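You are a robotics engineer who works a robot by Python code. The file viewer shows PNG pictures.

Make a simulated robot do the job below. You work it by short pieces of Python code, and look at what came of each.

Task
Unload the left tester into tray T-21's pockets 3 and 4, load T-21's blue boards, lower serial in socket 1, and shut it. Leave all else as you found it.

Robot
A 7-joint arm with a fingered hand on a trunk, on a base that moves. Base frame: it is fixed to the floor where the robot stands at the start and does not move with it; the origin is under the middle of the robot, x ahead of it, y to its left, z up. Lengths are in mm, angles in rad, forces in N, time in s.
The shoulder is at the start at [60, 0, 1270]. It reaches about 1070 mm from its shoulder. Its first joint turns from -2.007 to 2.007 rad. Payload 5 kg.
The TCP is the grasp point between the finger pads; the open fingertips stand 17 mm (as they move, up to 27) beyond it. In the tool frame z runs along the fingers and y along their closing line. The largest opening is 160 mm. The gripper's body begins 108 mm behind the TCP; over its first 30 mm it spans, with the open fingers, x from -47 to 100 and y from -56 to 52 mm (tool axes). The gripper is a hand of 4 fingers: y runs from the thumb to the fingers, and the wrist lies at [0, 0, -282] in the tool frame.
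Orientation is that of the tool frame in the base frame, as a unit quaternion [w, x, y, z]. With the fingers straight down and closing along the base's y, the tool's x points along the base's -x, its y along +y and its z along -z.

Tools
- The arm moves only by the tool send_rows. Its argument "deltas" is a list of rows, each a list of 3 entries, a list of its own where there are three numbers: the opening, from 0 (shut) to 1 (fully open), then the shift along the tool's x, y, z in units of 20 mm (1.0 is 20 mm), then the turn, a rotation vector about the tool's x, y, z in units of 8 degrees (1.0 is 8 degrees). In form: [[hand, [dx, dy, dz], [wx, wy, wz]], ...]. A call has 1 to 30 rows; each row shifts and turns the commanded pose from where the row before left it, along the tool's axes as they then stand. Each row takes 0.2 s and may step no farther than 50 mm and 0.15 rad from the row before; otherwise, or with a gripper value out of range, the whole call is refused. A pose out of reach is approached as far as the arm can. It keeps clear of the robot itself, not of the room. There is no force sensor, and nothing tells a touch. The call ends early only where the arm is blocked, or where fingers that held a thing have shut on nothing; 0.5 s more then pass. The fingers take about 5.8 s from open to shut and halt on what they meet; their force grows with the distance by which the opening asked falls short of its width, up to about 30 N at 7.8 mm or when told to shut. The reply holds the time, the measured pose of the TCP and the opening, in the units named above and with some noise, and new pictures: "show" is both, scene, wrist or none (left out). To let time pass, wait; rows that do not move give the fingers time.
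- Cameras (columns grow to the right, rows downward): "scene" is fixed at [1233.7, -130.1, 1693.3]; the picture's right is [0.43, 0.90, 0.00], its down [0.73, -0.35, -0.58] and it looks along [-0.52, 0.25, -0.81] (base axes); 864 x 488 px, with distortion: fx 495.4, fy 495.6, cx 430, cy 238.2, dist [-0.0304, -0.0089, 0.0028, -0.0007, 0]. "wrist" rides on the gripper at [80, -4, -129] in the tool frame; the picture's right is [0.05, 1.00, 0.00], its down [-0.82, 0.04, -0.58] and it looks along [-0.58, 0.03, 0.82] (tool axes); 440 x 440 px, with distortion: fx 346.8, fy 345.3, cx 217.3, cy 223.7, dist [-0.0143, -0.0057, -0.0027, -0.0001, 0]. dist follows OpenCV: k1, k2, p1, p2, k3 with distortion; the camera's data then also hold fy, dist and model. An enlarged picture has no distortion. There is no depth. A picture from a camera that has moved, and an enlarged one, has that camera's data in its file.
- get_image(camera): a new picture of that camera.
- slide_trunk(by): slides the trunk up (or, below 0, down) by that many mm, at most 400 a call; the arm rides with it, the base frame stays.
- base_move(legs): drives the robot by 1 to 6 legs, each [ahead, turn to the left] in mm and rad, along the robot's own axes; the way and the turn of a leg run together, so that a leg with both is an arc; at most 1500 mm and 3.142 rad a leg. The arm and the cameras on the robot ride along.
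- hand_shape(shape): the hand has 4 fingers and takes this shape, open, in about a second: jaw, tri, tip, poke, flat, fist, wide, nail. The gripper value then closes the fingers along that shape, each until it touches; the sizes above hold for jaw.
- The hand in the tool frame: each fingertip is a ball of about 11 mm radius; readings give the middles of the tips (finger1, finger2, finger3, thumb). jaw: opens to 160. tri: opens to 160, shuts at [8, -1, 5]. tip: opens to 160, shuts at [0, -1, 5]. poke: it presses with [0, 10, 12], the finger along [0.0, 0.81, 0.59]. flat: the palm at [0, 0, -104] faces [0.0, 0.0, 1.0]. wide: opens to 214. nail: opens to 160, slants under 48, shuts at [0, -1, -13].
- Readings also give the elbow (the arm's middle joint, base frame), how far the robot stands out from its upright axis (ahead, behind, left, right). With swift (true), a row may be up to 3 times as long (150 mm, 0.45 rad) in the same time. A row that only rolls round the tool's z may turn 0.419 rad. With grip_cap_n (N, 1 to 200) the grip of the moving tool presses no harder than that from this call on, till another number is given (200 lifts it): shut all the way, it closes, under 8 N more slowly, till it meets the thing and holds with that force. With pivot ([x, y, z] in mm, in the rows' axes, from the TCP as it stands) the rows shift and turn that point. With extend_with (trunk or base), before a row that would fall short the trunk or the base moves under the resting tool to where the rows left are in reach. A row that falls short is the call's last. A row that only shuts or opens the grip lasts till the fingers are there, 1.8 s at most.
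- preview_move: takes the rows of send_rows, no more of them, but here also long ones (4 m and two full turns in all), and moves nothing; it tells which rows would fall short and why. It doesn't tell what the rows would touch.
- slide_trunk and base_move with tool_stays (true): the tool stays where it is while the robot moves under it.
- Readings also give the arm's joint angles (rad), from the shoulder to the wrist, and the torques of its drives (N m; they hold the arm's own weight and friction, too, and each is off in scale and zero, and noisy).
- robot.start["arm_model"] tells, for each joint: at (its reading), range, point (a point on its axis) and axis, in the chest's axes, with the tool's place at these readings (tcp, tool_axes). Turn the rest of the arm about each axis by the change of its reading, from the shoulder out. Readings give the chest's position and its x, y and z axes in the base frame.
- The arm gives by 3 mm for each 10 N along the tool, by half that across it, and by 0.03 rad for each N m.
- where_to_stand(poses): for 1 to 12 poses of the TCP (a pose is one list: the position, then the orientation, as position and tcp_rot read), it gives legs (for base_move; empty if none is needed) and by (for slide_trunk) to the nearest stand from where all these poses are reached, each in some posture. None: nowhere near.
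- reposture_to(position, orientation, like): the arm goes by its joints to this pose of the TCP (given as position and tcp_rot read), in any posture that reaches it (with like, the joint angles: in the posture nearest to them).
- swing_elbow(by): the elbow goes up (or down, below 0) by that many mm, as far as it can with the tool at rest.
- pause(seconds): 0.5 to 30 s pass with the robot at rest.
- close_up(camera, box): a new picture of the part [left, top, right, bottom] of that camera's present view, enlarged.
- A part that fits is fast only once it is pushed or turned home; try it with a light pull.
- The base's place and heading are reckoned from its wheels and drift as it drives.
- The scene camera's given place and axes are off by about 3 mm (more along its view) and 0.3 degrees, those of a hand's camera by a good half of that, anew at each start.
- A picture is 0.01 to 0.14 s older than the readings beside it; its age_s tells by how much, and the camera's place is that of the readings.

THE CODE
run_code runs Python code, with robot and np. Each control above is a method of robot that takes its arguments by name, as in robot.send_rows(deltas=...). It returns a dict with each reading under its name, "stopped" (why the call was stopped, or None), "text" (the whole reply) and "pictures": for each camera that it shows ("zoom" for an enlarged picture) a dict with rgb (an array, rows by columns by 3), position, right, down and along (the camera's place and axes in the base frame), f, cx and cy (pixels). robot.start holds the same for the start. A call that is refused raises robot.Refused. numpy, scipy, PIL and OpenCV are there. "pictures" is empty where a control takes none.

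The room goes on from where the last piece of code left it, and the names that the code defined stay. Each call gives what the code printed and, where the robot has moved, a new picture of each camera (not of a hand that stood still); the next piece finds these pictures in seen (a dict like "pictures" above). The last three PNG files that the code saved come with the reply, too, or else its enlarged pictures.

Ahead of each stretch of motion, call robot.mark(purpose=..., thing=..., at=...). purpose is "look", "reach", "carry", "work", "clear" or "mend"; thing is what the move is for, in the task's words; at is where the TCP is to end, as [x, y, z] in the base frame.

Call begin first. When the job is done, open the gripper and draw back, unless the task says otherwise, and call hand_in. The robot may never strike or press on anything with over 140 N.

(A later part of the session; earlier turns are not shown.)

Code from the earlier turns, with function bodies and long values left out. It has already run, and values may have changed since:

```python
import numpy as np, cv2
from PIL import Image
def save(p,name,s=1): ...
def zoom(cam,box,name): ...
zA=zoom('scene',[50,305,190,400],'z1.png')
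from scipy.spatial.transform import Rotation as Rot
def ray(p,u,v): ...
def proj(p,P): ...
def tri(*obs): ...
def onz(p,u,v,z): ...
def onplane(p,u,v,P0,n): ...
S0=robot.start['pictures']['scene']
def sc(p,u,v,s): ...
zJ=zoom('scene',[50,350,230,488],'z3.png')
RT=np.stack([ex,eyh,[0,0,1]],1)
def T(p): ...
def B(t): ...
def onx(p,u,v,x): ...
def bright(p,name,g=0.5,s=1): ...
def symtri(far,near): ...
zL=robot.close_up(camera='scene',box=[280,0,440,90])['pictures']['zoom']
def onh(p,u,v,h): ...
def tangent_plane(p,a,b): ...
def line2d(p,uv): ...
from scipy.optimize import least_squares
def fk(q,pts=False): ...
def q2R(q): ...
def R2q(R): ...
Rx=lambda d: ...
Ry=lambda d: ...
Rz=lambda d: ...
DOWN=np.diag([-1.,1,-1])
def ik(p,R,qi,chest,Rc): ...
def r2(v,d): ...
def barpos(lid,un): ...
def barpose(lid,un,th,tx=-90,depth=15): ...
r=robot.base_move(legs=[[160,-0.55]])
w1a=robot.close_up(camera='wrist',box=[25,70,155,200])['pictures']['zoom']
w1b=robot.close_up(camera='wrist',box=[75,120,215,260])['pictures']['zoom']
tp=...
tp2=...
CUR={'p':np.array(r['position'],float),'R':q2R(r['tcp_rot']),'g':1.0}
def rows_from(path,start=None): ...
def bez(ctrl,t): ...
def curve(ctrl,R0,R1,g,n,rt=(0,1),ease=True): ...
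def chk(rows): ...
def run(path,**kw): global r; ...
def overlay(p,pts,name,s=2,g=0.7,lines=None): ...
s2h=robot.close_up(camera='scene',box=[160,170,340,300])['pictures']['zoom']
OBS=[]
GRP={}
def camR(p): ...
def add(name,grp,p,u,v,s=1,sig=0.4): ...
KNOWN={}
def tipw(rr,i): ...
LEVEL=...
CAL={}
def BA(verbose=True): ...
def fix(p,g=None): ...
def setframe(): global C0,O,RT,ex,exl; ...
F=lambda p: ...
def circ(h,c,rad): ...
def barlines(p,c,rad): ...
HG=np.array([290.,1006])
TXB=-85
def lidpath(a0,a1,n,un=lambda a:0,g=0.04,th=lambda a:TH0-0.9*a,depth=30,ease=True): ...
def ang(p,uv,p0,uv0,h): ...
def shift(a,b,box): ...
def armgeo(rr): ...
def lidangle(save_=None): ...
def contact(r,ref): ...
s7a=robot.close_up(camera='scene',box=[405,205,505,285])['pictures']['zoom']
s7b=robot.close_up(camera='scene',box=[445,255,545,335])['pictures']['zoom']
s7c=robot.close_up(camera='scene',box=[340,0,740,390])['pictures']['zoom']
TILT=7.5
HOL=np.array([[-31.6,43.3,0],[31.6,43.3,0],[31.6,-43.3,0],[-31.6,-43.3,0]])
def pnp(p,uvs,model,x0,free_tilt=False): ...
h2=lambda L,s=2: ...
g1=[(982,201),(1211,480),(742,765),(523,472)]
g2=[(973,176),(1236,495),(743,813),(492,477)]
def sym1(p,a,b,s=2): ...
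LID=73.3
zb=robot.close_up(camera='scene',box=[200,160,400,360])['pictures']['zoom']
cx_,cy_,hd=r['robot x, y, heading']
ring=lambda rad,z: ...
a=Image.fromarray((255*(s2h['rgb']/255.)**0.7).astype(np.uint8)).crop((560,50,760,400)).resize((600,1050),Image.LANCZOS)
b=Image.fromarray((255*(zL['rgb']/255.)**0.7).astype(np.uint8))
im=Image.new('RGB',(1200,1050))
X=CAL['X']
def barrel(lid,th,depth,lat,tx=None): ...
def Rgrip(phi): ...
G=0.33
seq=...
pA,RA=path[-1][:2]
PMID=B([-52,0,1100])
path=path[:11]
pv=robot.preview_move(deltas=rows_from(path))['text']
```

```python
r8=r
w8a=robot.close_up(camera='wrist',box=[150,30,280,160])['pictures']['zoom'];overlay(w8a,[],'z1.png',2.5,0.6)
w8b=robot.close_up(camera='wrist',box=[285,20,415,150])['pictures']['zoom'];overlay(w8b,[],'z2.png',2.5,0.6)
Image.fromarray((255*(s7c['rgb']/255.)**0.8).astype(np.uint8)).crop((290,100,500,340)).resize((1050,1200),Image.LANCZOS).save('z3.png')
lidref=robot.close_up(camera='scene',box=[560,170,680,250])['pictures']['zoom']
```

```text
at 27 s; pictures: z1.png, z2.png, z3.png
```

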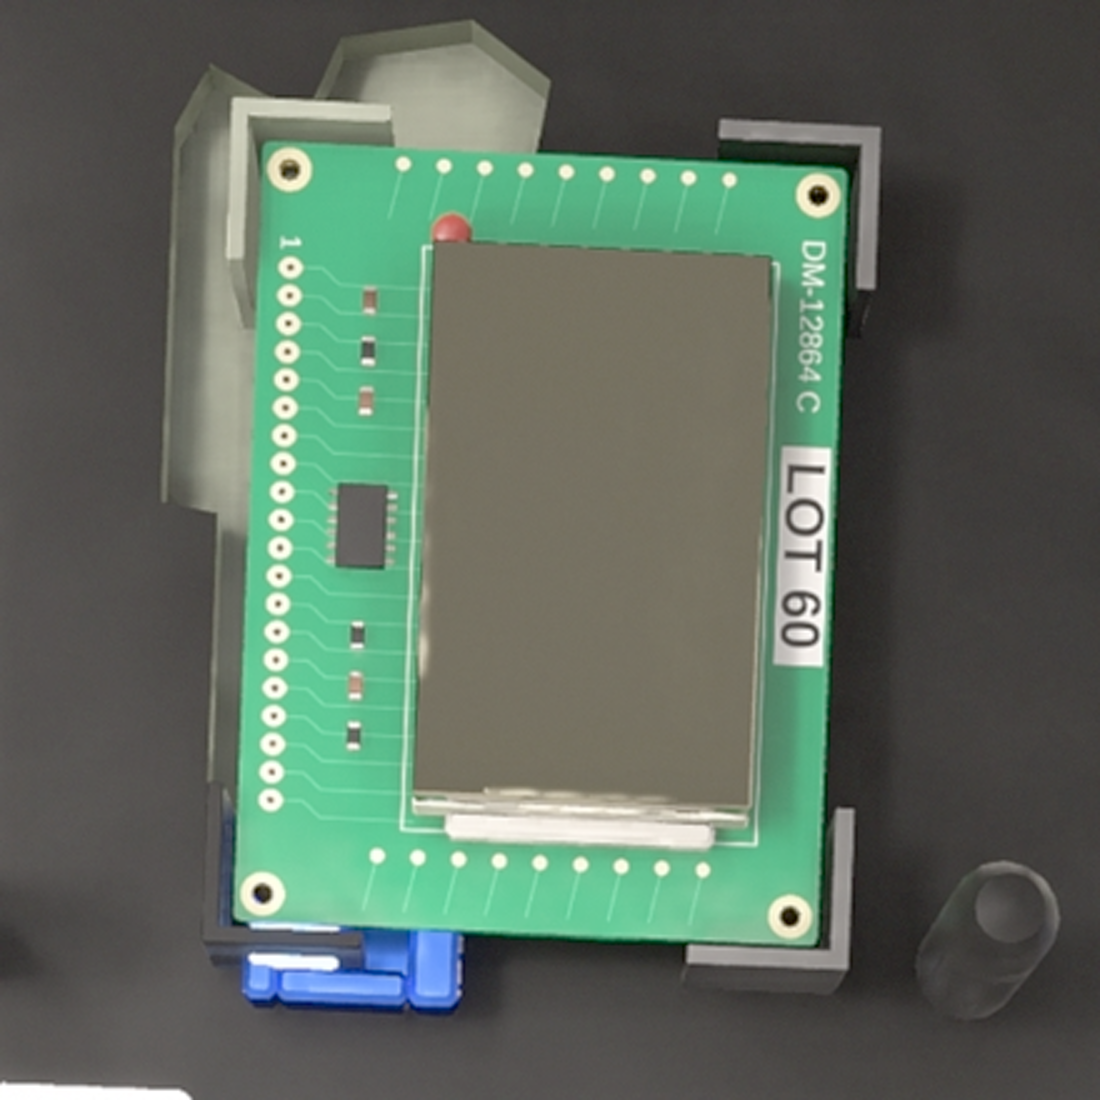

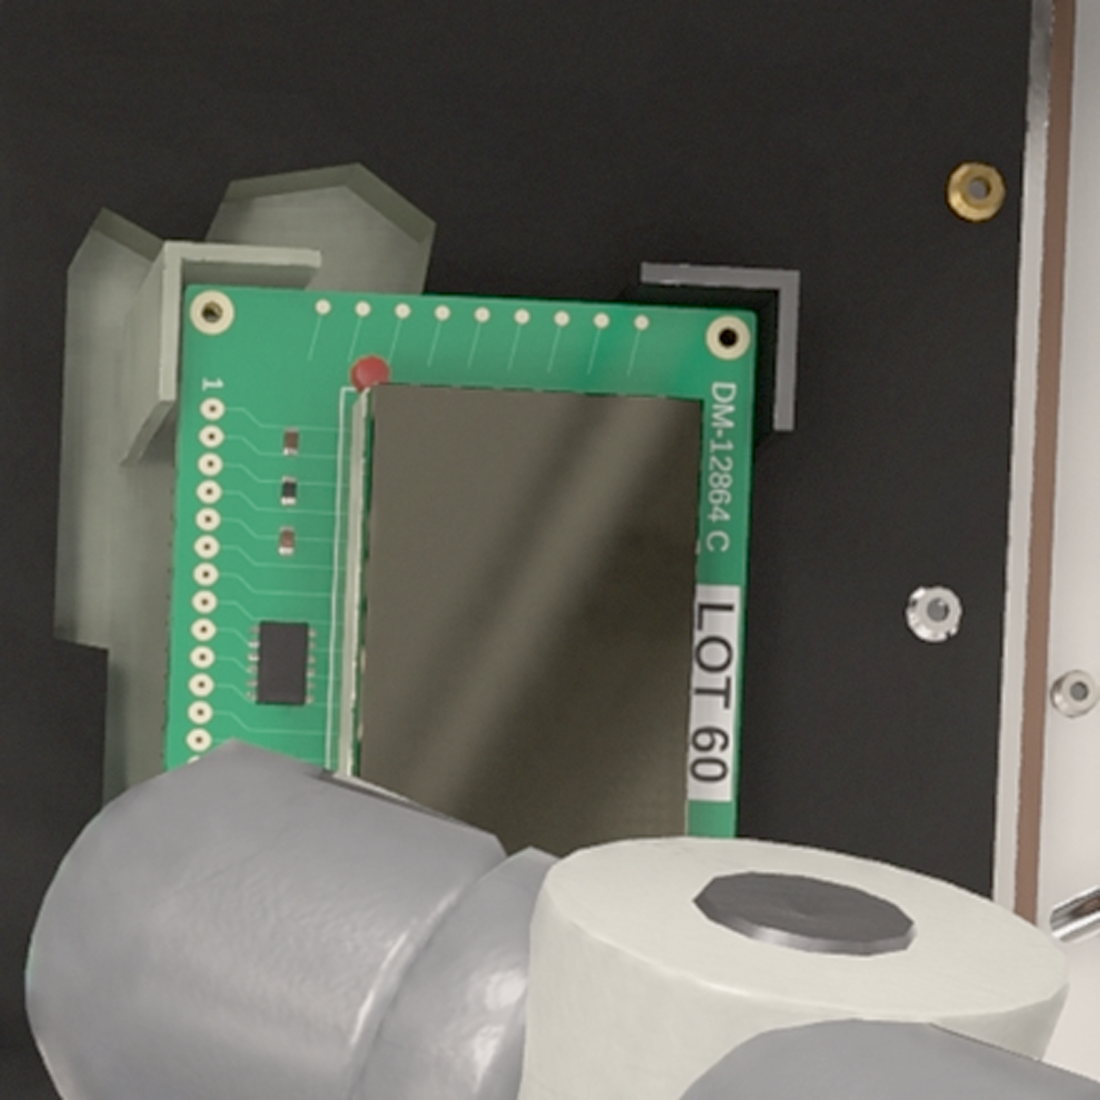

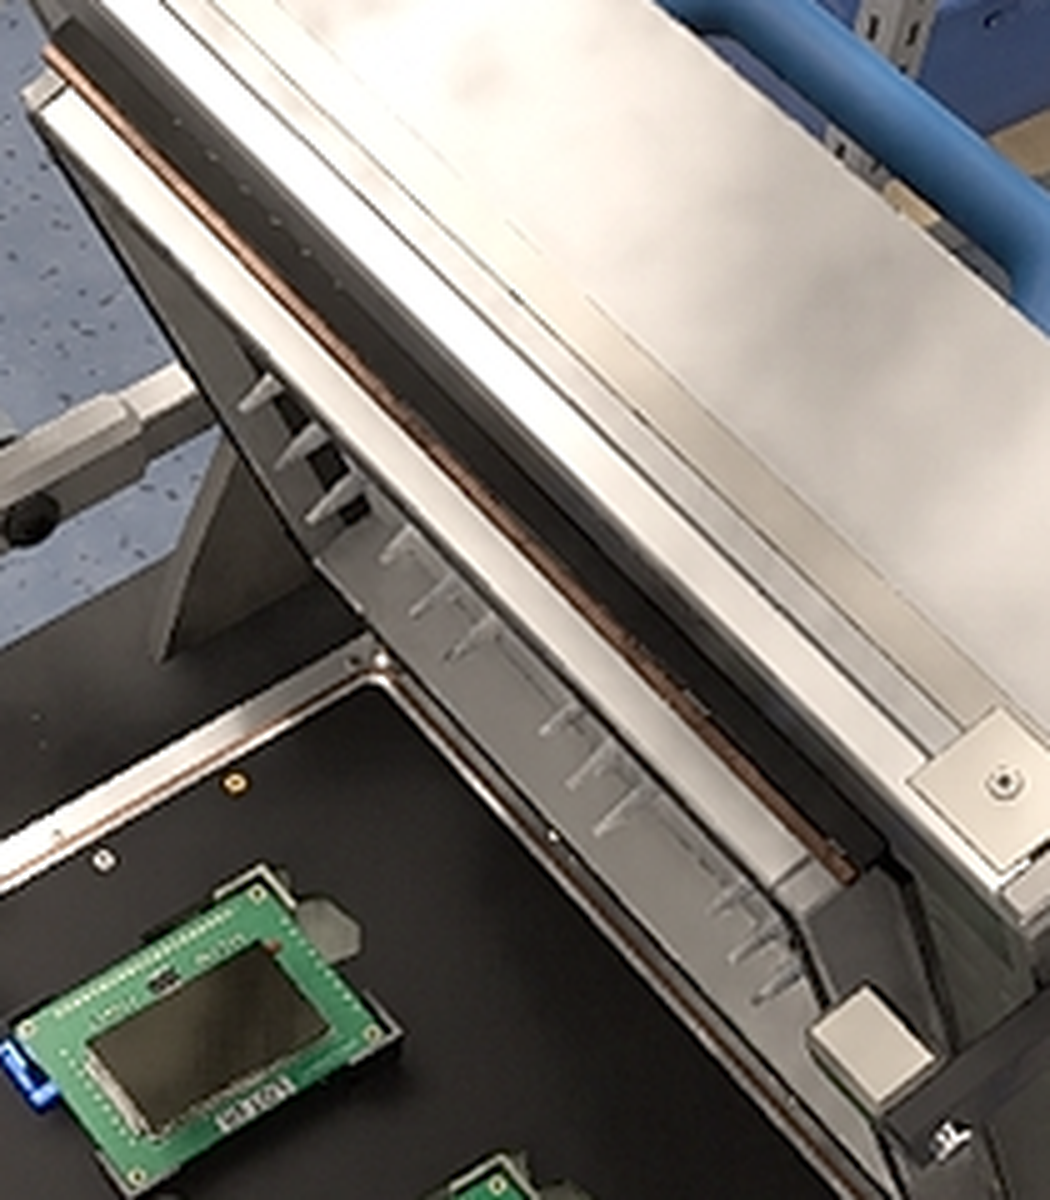

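```python
from scipy import ndimage as ndi
def ringc(p,uv,rad):
    im=p['rgb'].astype(float);u,v=uv;w=int(rad*2.2)+2
    x0,y0=max(int(u)-w,0),max(int(v)-w,0);pa=im[y0:int(v)+w+1,x0:int(u)+w+1,0]
    if pa.size==0 or min(pa.shape)<rad*2: return None
    k=4;pa=cv2.resize(pa,None,fx=k,fy=k,interpolation=cv2.INTER_CUBIC)
    best=None
    hi=np.percentile(pa,96)
    for lo in (np.percentile(pa,70),np.percentile(pa,80),np.percentile(pa,55)):
        lab,n=ndi.label(pa>(hi+lo)/2)
        for i in range(1,n+1):
            m=ndi.binary_fill_holes(lab==i);ar=m.sum()/k/k
            if not 0.65<ar/(np.pi*rad*rad)<1.45: continue
            yy,xx=np.nonzero(m);ev=np.linalg.eigvalsh(np.cov(xx,yy))
            if ev[0]/ev[1]<0.45 or m.sum()/(4*np.pi*np.sqrt(ev.prod()))<0.96: continue
            c=np.array([(xx.mean()+.5)/k-.5+x0,(yy.mean()+.5)/k-.5+y0]);d=np.linalg.norm(c-uv)
            if best is None or d<best[0]: best=(d,c)
        if best: return best[1]
    return None
def refine(p,uv,dist):
    c=ringc(p,np.array(uv,float),2.55*p['f']/dist)
    if c is None: print('no ring',uv);return np.array(uv,float)
    return c
for nm,p,g,L,s,d in (('g1',s7a,'s',g1,2,900),('g2',s7b,'s',g2,2,830),('g1',w8a,'w8',[(289,169),(818,195),(790,916),(262,893)],2.5,350),('g2',w8b,'w8',[(212,312),(728,337)],2.5,355)):
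    for ch,uv in zip('abcd',h2(L,s)):
        c=refine(p,uv,d);add(nm+'_'+ch,g,p,*c,1,0.15)
add('brass2','s',s7b,1524,619,2);add('brass2','w8',w8b,978,189,2.5);add('pscr2','s',s7b,1212,800,2);add('pscr2','w8',w8b,937,611,2.5)
LEVEL+=[['g1_a','g1_b','g2_a','g2_b'],['g1_c','g1_d']]
BA();setframe();X=CAL['X']
for k in X:
    if k[0]=='g' or k[:2] in('b1','b2','br','ps'): print(k,T(X[k]))
def frame_from(Xs):
    Xs=np.array(Xs);c=Xs.mean(0);Rr=Rot.align_vectors(Xs-c,HOL)[0].as_matrix();return c,Rr
c1,Rb1=frame_from([X['g1_'+k] for k in 'abcd']);print(T(c1),Rot.from_matrix(RT.T@Rb1).as_euler('xyz',degrees=True))
loc=lambda Xx:Rb1.T@(Xx-c1)
print([loc(X['g1_'+k]) for k in 'abcd'])
for nm,a_,b_ in (('lcd_a',(433,241),(987,289)),('lcd_b',(775,258),(1130,464)),('lcd_c',(751,806),(776,677)),('lcd_d',(413,793),(640,496)),
 ('gd_a_out',(232,98),(994,143)),('gd_b_out',(881,128),(1271,479)),('gd_b_in',(860,146),(1248,476)),('gd_c_out',(848,969),(727,811)),('gd_c_in',(831,950),(733,789)),('gd_b_end',(876,289),(1171,544)),('gd_c_end',(855,809),(831,749)),('gd_c_foot',(833,993),(737,851)),('pin',(1010,908),(800,826)),('chip',(361,526),(796,372))):
    Xx,e=tri(sc(fix(w8a),*a_,2.5),sc(fix(s7a),*b_,2));print(nm,loc(Xx),e)
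nl=r2(np.array([-np.sin(np.radians(7.5)),np.cos(np.radians(7.5))]),LID);pl=HG+r2(T(c1)[1:]-HG,LID)
for u,v in ((241,408),(276,467),(307,520),(383,559),(412,611),(446,656),(542,730),(570,783),(596,830),(713,908),(728,957),(755,999)):
    print(T(onplane(fix(s7c),290+u/5,100+v/5,B([0,*pl]),RT@[0,*nl])),end=' ')
```

```text
cost 27.4 drift [ 0.59 -0.05 -0.46] scene [ 0.61 -0.2   0.18 -0.59 -0.36 -1.  ] mount [-0.68  1.11 -2.16 -0.5  -0.08 -0.56] shots 1.1123559735045174
{'hb2': [1.1, 0.8, 0.6], 'w3': [0.8, 0.6, 1.0], 't2': [1.1], 't1': [1.3], 'f1': [1.4]}
O [848.71   0.59   0.  ] yaw 5.9417832560254356 tilt 7.538875312181997
b1_a [-275.9  -394.81  824.29]
b1_b [-212.5  -394.96  823.61]
b1_c [-212.51 -481.68  823.14]
b1_d [-275.95 -481.63  823.37]
b2_a [-275.94 -496.69  823.73]
b2_b [-212.49 -496.68  823.78]
b2_c [-212.53 -583.46  823.48]
b2_d [-276.04 -583.69  823.33]
brass2 [138.68 208.91 922.99]
g1_a [-87.6  183.46 929.2 ]
g1_b [-24.41 183.44 929.19]
g1_c [-24.6   97.92 918.03]
g1_d [-87.83  97.99 917.96]
g2_a [ 40.09 183.38 929.14]
g2_b [103.37 183.28 929.26]
pscr2 [135.72 156.43 916.1 ]
[-56.11 140.7  923.6 ] [ 7.47 -0.02 -0.11]
[array([-31.57,  43.07,   0.02]), array([31.62, 43.16, -0.02]), array([ 31.59, -43.09,   0.02]), array([-31.64, -43.14,  -0.02])]
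lcd_a [-13.91  32.45   6.35] [0.0, 0.0]
lcd_b [26.12 31.88  7.92] [0.2, 0.2]
lcd_c [ 25.84 -32.29   7.76] [0.1, 0.1]
lcd_d [-13.82 -32.05   6.23] [0.0, 0.0]
gd_a_out [-38.41  50.05   2.23] [0.0, 0.0]
gd_b_out [38.51 49.5   3.59] [0.1, 0.1]
gd_b_in [36.15 47.03  3.81] [0.2, 0.2]
gd_c_out [ 38.5  -49.82   3.09] [0.0, 0.0]
gd_c_in [ 36.32 -47.46   3.89] [0.3, 0.3]
gd_b_end [38.74 30.83  2.91] [0.1, 0.1]
gd_c_end [ 38.6  -30.98   3.04] [0.2, 0.2]
gd_c_foot [ 38.31 -49.51 -10.97] [0.2, 0.2]
pin [ 54.88 -45.78  19.7 ] [0.0, 0.0]
chip [-21.46   1.01   1.09] [0.3, 0.3]
[ -61.11  143.35 1180.55] [ -58.77  153.76 1157.38] [ -57.05  163.9  1134.82] [  -0.97  142.49 1182.45] [   0.72  152.18 1160.9 ] [  10.6   156.17 1152.03] [  59.82  142.45 1182.55] [  61.95  152.67 1159.81] [  64.86  161.65 1139.83] [ 121.07  139.98 1188.03] [ 117.88  154.02 1156.8 ] [ 123.98  159.84 1143.86]
at 27 s; pictures: none, as the robot has not moved
```

```python
robot.mark(purpose='reach',thing='green board in socket 1',at=[float(x) for x in CUR['p']])
r=robot.base_move(legs=[[0,-0.90],[165,0],[0,0.95]],tool_stays=True);print(r['text'])
```

```text
time_s: 52.8
position: [793.5, -6.3, 1100.4]
tcp_rot: [-0.268, 0.624, 0.695, 0.238]
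width: 53.8
shape: jaw
fingertips: [[29.8, 36.8, 5.2], [-0.1, 36.9, 7.3], [-30.0, 37.2, 7.4], [-0.3, -40.2, 4.8]]
joint angles: [-0.4, 0.733, 0.307, 1.574, 0.354, 1.133, -0.714]
joint torques: [-0.19, -25.26, 5.73, -9.1, 1.29, 0.83, -0.06]
elbow: [501.9, -276.8, 1532.4]
trunk travel left (down, up): [-879.0, 111.0]
robot x, y, heading: [161.3, -230.6, -0.51]
stands out: [613.0, 302.0, 566.0, 345.0]
chest position: [160.6, -227.1, 1270.1]
chest axes: [[0.8713, -0.4908, -0.0002], [0.4908, 0.8713, -0.0001], [0.0002, 0.0, 1.0]]
at 53 s; pictures: scene, wrist
```

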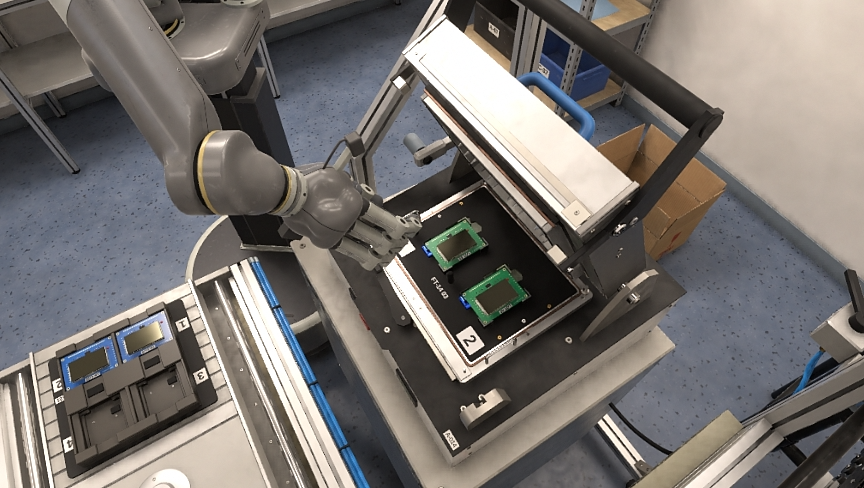

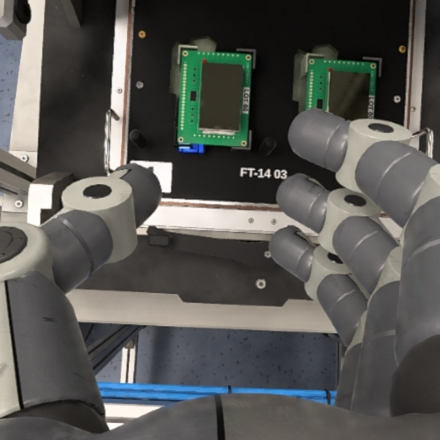

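```python
r9=r
w9a=robot.close_up(camera='wrist',box=[150,30,280,160])['pictures']['zoom']
w9b=robot.close_up(camera='wrist',box=[285,20,415,150])['pictures']['zoom']
print('lid',shift(lidref,robot.close_up(camera='scene',box=[560,170,680,250])['pictures']['zoom'],(330,290,480,400)))
OLD={'s','w0','w1','w2','w8'};OLDK=set(KNOWN)
def BA(verbose=True):
    gs=[g for g in GRP if g!='s'];names=sorted({o[0] for o in OBS}-set(KNOWN))
    def cams(xx):
        x=xx[3:];out={}
        E=Rot.from_rotvec([0,0,xx[2]*0.02]).as_matrix();pv=np.array([160,-150,0]);Et=np.array([xx[0]*8,xx[1]*8,0])+pv-E@pv
        D=Rot.from_rotvec([0,0,x[2]*0.02]).as_matrix();Dt=np.array([x[0]*8,x[1]*8,0])
        p,R=GRP['s'];out['s']=(D@(p+R@(x[3:6]*[3,3,5]))+Dt,D@R@Rot.from_rotvec(x[6:9]*0.005).as_matrix())
        Rm=Rot.from_rotvec(x[12:15]*0.003).as_matrix()
        for i,g in enumerate(gs):
            p,R=GRP[g];e=x[15+6*i:21+6*i]
            p2=p+R@(x[9:12]*[1.7,1.7,2.5])+e[:3]*0.4;R2=R@Rm@Rot.from_rotvec(e[3:]*0.001).as_matrix()
            out[g]=(D@p2+Dt,D@R2) if g=='w0' else (p2,R2)
        for g in OLD: out[g]=(E@out[g][0]+Et,E@out[g][1])
        return out,E,Et
    idx={n:[o for o in OBS if o[0]==n] for n in names+list(KNOWN)}
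    def res(x,ret=False):
        C,E,Et=cams(x);out=[x];X={};rep={}
        for n,ob in idx.items():
            Ms=[]
            for _,g,d,s in ob:
                dw=C[g][1]@d;Ms.append(((np.eye(3)-np.outer(dw,dw))/s,C[g][0]))
            if n in KNOWN: X[n]=E@KNOWN[n]+Et if n in OLDK else KNOWN[n]
            elif len({o[1] for o in ob})<2: continue
            else: X[n]=np.linalg.solve(sum(M@M for M,o in Ms),sum(M@M@o for M,o in Ms))
            e=[M@(X[n]-o) for M,o in Ms];out+=e
            if ret: rep[n]=[round(float(np.linalg.norm(a)*o[3]),1) for a,o in zip(e,ob)]
        for L in LEVEL:
            z=np.array([X[n][2] for n in L]);out.append((z-z.mean())/0.4)
        return (C,X,rep) if ret else np.concatenate(out)
    x0=np.zeros(18+6*len(gs));old=np.r_[CAL.get('e',np.zeros(3)),CAL['x']];x0[:len(old)]=old
    s=least_squares(res,x0,loss='soft_l1',f_scale=2)
    C,X,rep=res(s.x,True);CAL.update(C=C,X=X,x=s.x[3:],e=s.x[:3],rep=rep)
    if verbose: print('cost',round(s.cost,1),'e',s.x[:3],'mount',s.x[12:18],'shots',np.abs(s.x[18:]).max());print({k:v for k,v in rep.items() if max(v)>0.6})
def findholes(p,Xs,off=None,maxd=3.5):
    out=[]
    for Xx in Xs:
        uv=proj(fix(p),Xx)[0]+(0 if off is None else off);d=(Xx-p['position'])@p['along'];rad=2.55*p['f']/d
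        H,W=p['rgb'].shape[:2]
        c=ringc(p,uv,rad) if (rad<uv[0]<W-rad and rad<uv[1]<H-rad) else None
        out.append(c if c is not None and np.linalg.norm(c-uv)<maxd/2.55*rad else None)
    return out
for pa,pb,nm,chs in ((w8a,w9a,'g1','abcd'),(w8b,w9b,'g2','ab')):
    sh=shift(pa,pb,(60,40,380,280))
    for ch in chs:
        uv=proj(fix(pa),X[nm+'_'+ch])[0]+sh[:2];add(nm+'_'+ch,'w9',pb,*refine(pb,uv,352),1,0.15)
BA();setframe();X=CAL['X']
CUR.update(p=np.array(r['position'],float),R=q2R(r['tcp_rot']))
r=robot.hand_shape(shape='nail');print(r['text'])
sh9=robot.close_up(camera='scene',box=[270,110,470,290])['pictures']['zoom']
Rt=q2R(r['tcp_rot']);pt=np.array(r['position'])
overlay(fix(sh9),[pt+Rt@np.array(t) for t in r['fingertips']]+[pt+Rt@np.array(t) for t in ([80,-4,-129],[109,9,-148],[109,-17,-148],[90,9,-122],[90,-17,-122])],'z1.png',2,0.7)
```

```text
lid (0, 0, 1.0)
cost 28.8 e [-0.37 -0.54 -0.18] mount [-0.66  1.08 -2.16 -0.57 -0.05 -0.62] shots 1.1398813077991647
{'hb1': [0.6, 0.7, 0.2], 'hb2': [1.1, 0.8, 0.6], 'w3': [0.8, 0.6, 1.0], 't2': [1.1], 't1': [1.3], 'f1': [1.4]}
O [846.25  -6.32   0.  ] yaw 5.7265237948379415 tilt 7.536933198275833
time_s: 53.7
position: [793.7, -6.1, 1100.3]
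tcp_rot: [-0.268, 0.624, 0.695, 0.238]
width: 160.0
shape: nail
fingertips: [[30.0, 116.8, -9.2], [-0.2, 88.5, 6.7], [-30.0, 117.1, -9.4], [0.1, -88.7, 6.2]]
joint angles: [-0.4, 0.733, 0.307, 1.574, 0.354, 1.133, -0.714]
joint torques: [-0.09, -26.02, 5.24, -8.82, 1.28, 0.84, -0.12]
elbow: [501.9, -276.8, 1532.4]
trunk travel left (down, up): [-879.0, 111.0]
robot x, y, heading: [161.5, -230.7, -0.51]
stands out: [613.0, 302.0, 602.0, 345.0]
chest position: [160.8, -227.1, 1270.1]
chest axes: [[0.8713, -0.4908, -0.0001], [0.4908, 0.8713, -0.0002], [0.0002, 0.0001, 1.0]]
at 54 s; pictures: scene, wrist, z1.png
```

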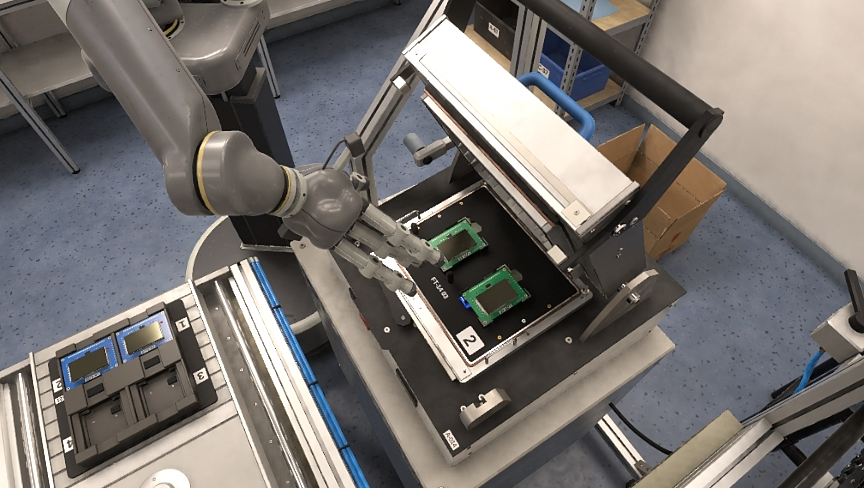

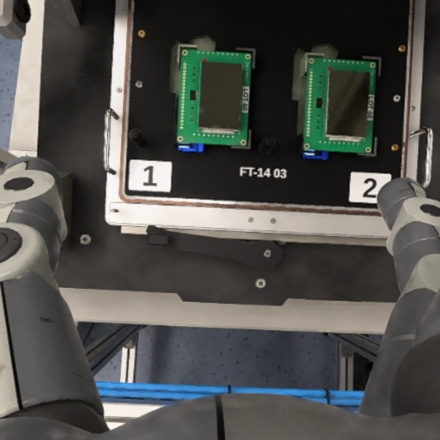

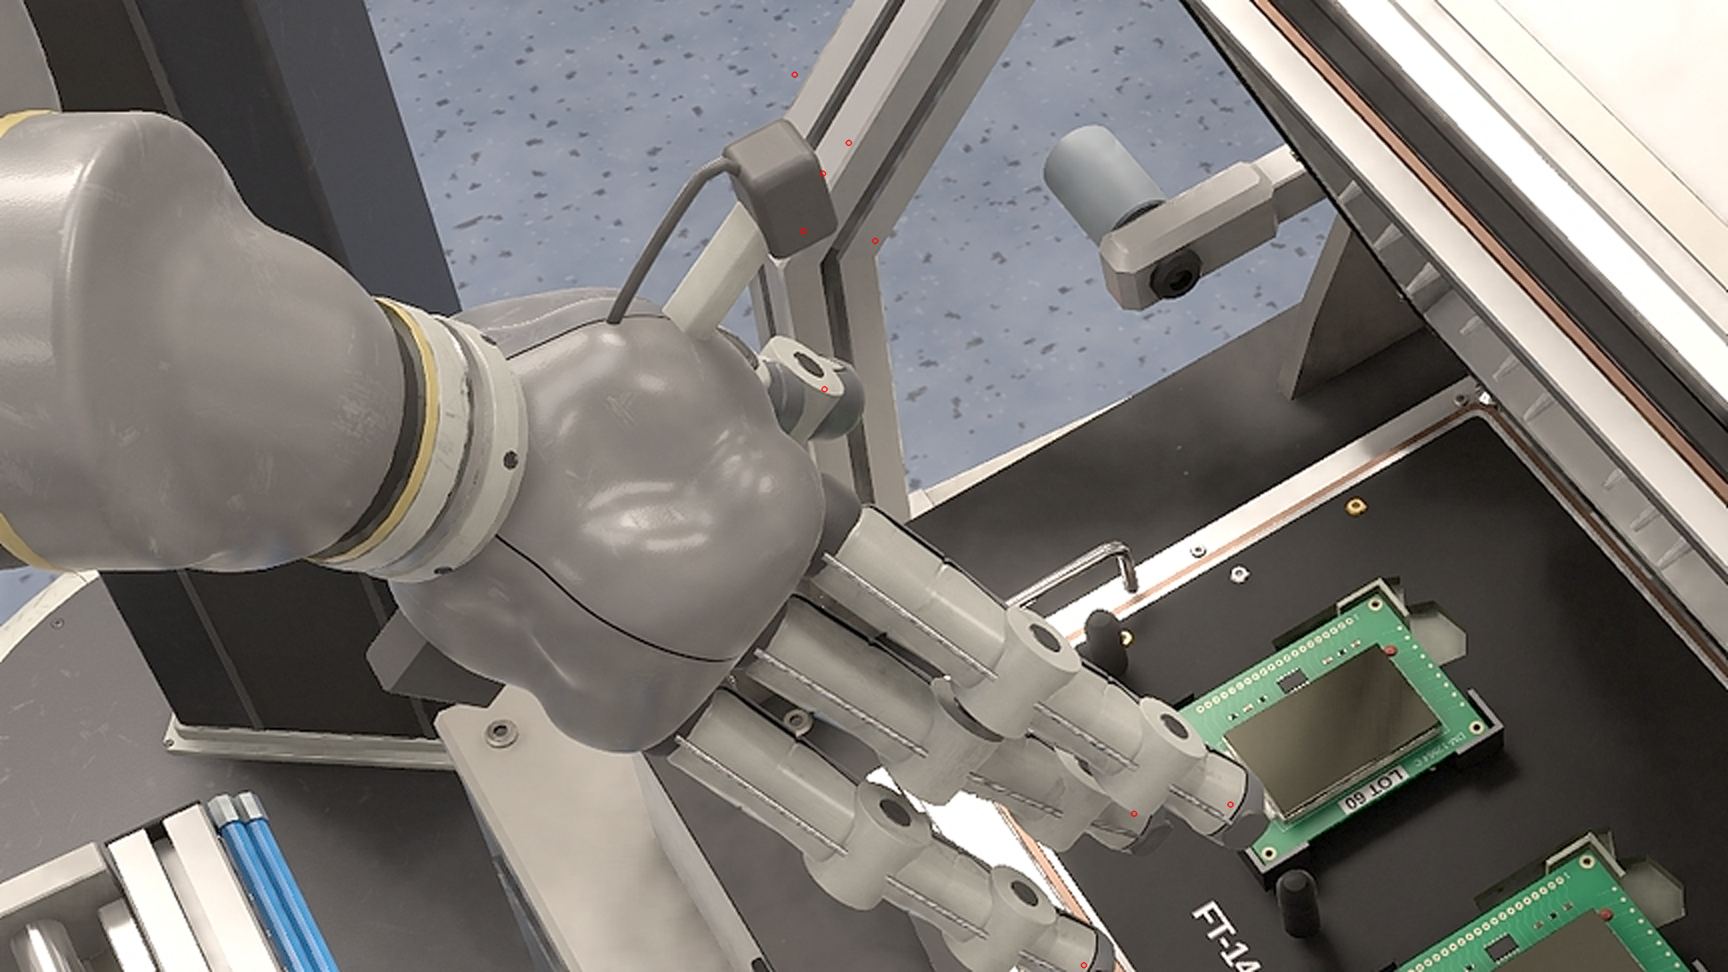

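```python
w9c=robot.close_up(camera='wrist',box=[280,40,410,170])['pictures']['zoom']
RS=RT@Rx(TILT)
c1=np.mean([X['g1_'+k] for k in 'abcd'],0);c2=c1+((X['g2_a']+X['g2_b'])-(X['g1_a']+X['g1_b']))/2
for ch,c in zip('abcd',findholes(w9c,c2+HOL@RS.T)):
    if ch in 'cd': add('g2_'+ch,'w9',w9c,*c,1,0.15)
print(T(c1),T(c2))
PHI=30;LCX=6.0;ZB=-13
def gpose(c,Rb,h,back=0,rel=None,dx=0,dy=0):
    rel=PHI-TILT if rel is None else rel
    R=Rb@Rx(rel)@Rz(-90)@DOWN
    ball=c+Rb@np.array([LCX+dx,dy,h])
    return ball-R@np.array([0,0,ZB])-R[:,2]*back,R
p1,R1=gpose(c2,RS,45,back=25)
GO=47/160
path=curve([CUR['p'],CUR['p']+RT@[70,10,0],p1-R1[:,2]*70,p1],CUR['R'],R1,GO,15)+[(p1,R1,GO)]
tr4=B([-122,-540,824])
print(robot.preview_move(deltas=rows_from(path+[(*gpose(c2,RS,12),GO),(*gpose(tr4,RT,150),GO),(*gpose(tr4,RT,12),GO)]))['text'])
robot.mark(purpose='reach',thing='green board in socket 2',at=[float(x) for x in gpose(c2,RS,14)[0]])
run(path)
```

```text
[-56.1  140.68 923.66] [ 71.6  140.58 923.63]
every row is in reach
fingertips at the last pose, as now bent (base frame): [[899.0, -514.0, 843.0], [873.0, -538.0, 817.0], [905.0, -569.0, 820.0], [696.0, -557.0, 818.0]]
stopped None t 57.2 T [ 78.45 130.34 978.  ] err(T) [ 0.85  1.63 -0.63] rot [ 0.2  -0.03 -0.03] w 47.6
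 tips [[29.9, 119.0, -10.3], [0.7, 34.2, -11.7], [-29.8, 124.5, -14.2], [0.5, -36.6, -14.1]] 
 q [-0.796, 1.262, 0.134, 0.747, 0.099, 1.248, -0.335] 
 tau [0.27, -33.99, 4.23, -10.7, 1.24, 0.24, -0.15] elbow [577.5, -143.7, 1352.2] chest [160.6, -227.0, 1270.2]
at 57 s; pictures: scene, wrist, 094_zoom.png
```

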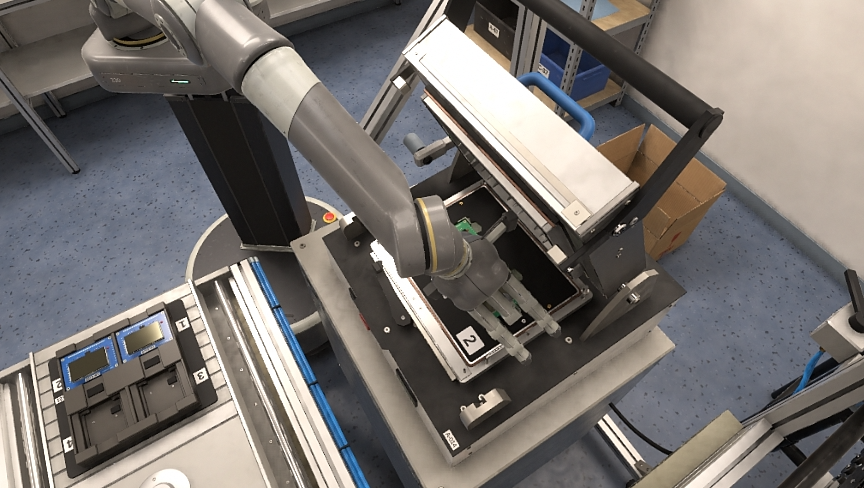

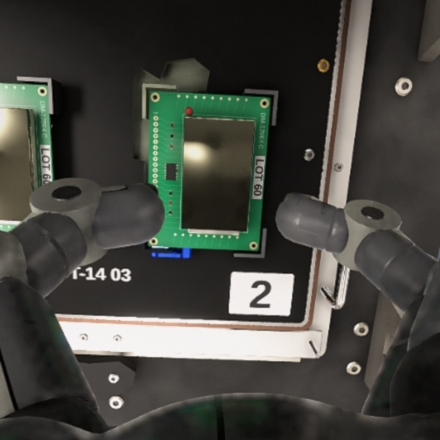

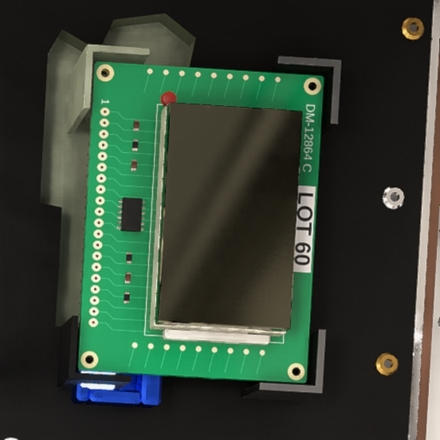

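```python
def wz(Xs,m=14):
    p=seen['wrist'] if 'wrist' not in r.get('pictures',{}) else r['pictures']['wrist']
    uv=proj(fix(dict(p,grp=None)),Xs);lo=uv.min(0)-m;hi=uv.max(0)+m;c=(lo+hi)/2;h=min(max(hi-lo)/2,220);c=np.clip(c,h,440-h)
    return robot.close_up(camera='wrist',box=[int(c[0]-h),int(c[1]-h),int(c[0]+h),int(c[1]+h)])['pictures']['zoom']
w10=wz(c2+HOL@RS.T,25)
hs=findholes(w10,c2+HOL@RS.T);print(hs,proj(fix(w10),c2+HOL@RS.T))
for ch,c in zip('abcd',hs):
    if c is not None: add('g2_'+ch,'w10',w10,*c,1,0.15)
BA();setframe();X=CAL['X'];RS=RT@Rx(TILT)
c1=np.mean([X['g1_'+k] for k in 'abcd'],0);c2=np.mean([X['g2_'+k] for k in 'abcd'],0);print(T(c1),T(c2))
rr=robot.close_up(camera='wrist',box=[0,0,440,440]);print(rr['text']);wf=rr['pictures']['zoom']
Rt=q2R(r['tcp_rot']);pt=np.array(r['position'])
def ballring(p,c,rad):
    d=c-p['position'];d/=np.linalg.norm(d);a=np.cross(d,[0,1,0.]);a/=np.linalg.norm(a);b=np.cross(d,a)
    return [c+rad*(a*np.cos(t)+b*np.sin(t)) for t in np.linspace(0,2*np.pi,33)]
fw=fix(wf,'w10')
overlay(fw,[],'z1.png',3,0.5,[ballring(fw,pt+Rt@np.array(r['fingertips'][i]),rad) for i,rad in ((1,11),(3,12.7))])
sh=robot.close_up(camera='scene',box=[430,200,590,380])['pictures']['zoom']
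overlay(fix(sh),[pt+Rt@np.array(t) for t in r['fingertips']],'z2.png',2,0.6)
```

```text
[array([102.18,  51.12]), array([342.64,  64.58]), array([318.5 , 378.61]), array([ 98.93, 369.41])] [[101.58  56.57]
 [342.78  70.22]
 [318.27 385.68]
 [ 97.99 375.92]]
cost 39.5 e [-0.31 -0.63 -0.07] mount [-0.76  1.28 -2.07 -0.25 -0.09 -0.77] shots 1.1343779634753743
{'hb2': [1.1, 0.8, 0.6], 'w3': [0.8, 0.6, 1.0], 't2': [1.0], 't1': [1.1], 'f1': [1.2]}
O [846.53  -5.36   0.  ] yaw 5.9202382412552 tilt 7.515283946943925
[-56.33 140.77 922.93] [ 71.49 140.71 922.86]
0.98 times; it has an f, cx and cy of its own
at 57 s; pictures: z1.png, z2.png
```

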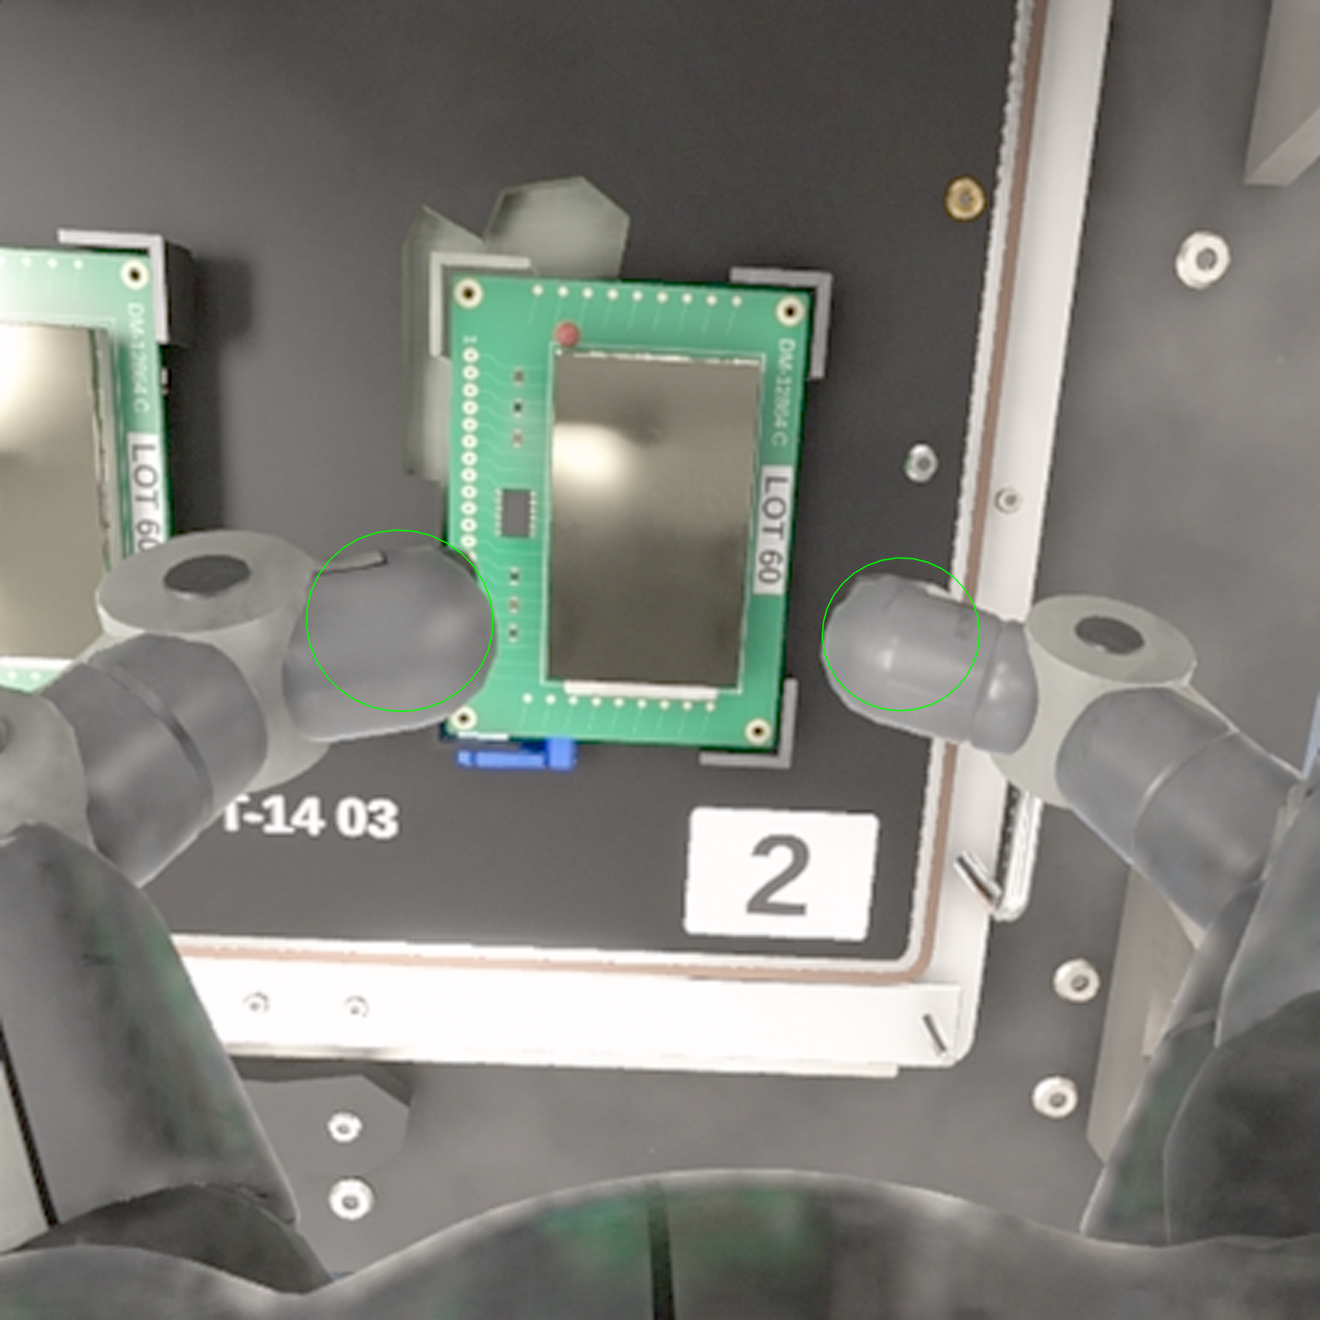

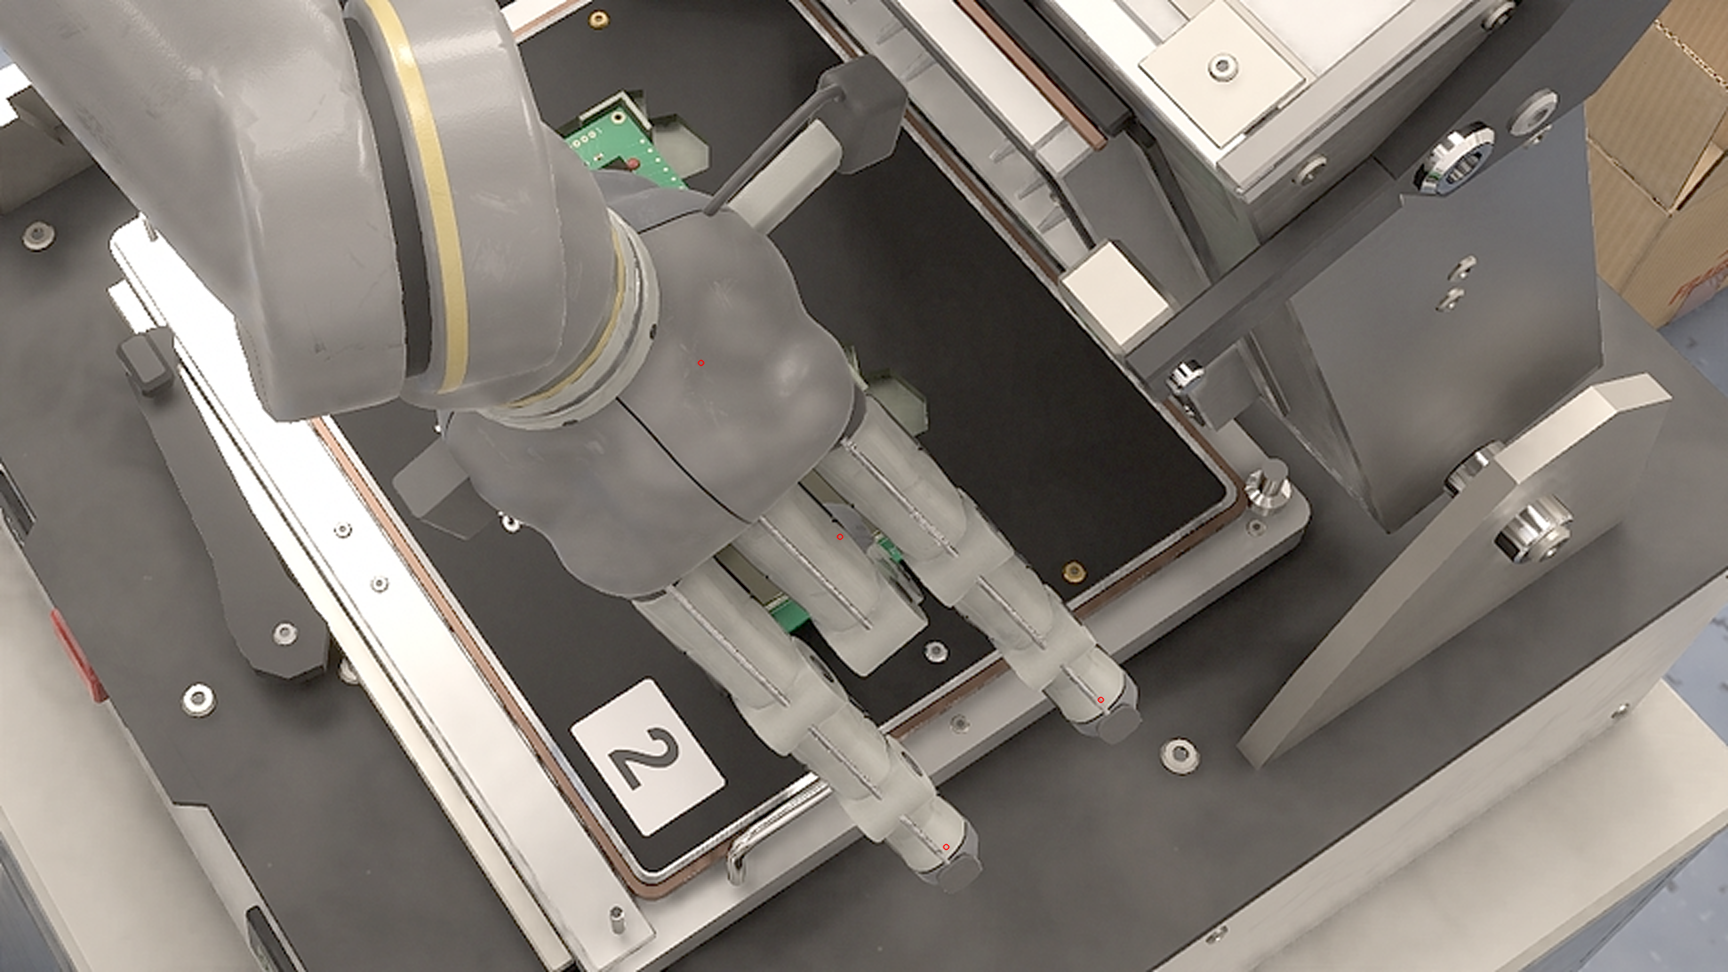

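```python
HOL=np.array([[-31.6,43.15,0],[31.6,43.15,0],[31.6,-43.15,0],[-31.6,-43.15,0]])
def fitboard(p,hs,c,Rb,tilt_sig=0.3):
    f_=fix(dict(p,grp=None));ok=[i for i,h in enumerate(hs) if h is not None];uv=np.array([hs[i] for i in ok])
    def pose(x): return c+Rb@x[:3],Rb@Rot.from_rotvec(np.radians(x[3:])).as_matrix()
    def f(x):
        cc,RR=pose(x);return np.r_[(proj(f_,cc+HOL[ok]@RR.T)-uv).ravel()/0.25,x[3:5]/tilt_sig]
    s=least_squares(f,np.zeros(6));print('  board fit n=%d d'%len(ok),s.x,'res px',round(np.abs(s.fun[:-2]).max()*.25,2));return pose(s.x)
def tcp(): return np.array(r['position'],float),q2R(r['tcp_rot'])
cb,Rb=fitboard(w10,hs,c2,RS)
pg,Rg=gpose(cb,RS,13)
run(curve([CUR['p'],pg+RS[:,2]*22,pg],CUR['R'],Rg,GO,6))
w11=wz(c2+HOL@RS.T,20);hs=findholes(w11,c2+HOL@RS.T);cb,Rb=fitboard(w11,hs,c2,RS)
def tipsrel(cb,Rb):
    pt,Rt=tcp();print('  tips in board frame',[Rb.T@(pt+Rt@np.array(t)-cb) for t in r['fingertips']])
tipsrel(cb,RS);overlay(w11,[],'z1.png',2.5,0.6)
```

```text
board fit n=4 d [ 0.05  0.26 -0.16  0.04  0.14 -0.1 ] res px 0.14
stopped None t 58.8 T [ 78.92 145.7  922.7 ] err(T) [ 1.38 -0.09 -1.67] rot [ 0.35 -0.04 -0.22] w 47.6
 tips [[29.9, 119.0, -10.3], [0.7, 34.2, -11.7], [-29.8, 124.5, -14.2], [0.5, -36.6, -14.1]] 
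 q [-0.824, 1.388, 0.138, 0.635, 0.103, 1.222, -0.321] 
 tau [0.57, -33.18, 2.88, -9.77, 0.78, 0.12, -0.06] elbow [580.0, -134.1, 1300.9] chest [160.4, -226.9, 1270.2]
  board fit n=2 d [ 1.16  0.54 -1.32  0.   -0.   -0.17] res px 0.0
  tips in board frame [array([125.33,  27.49,  21.74]), array([40.44,  0.36, 11.6 ]), array([130.64, -29.06,   2.16]), array([-30.37,  -0.49,  13.65])]
at 59 s; pictures: scene, wrist, z1.png
```

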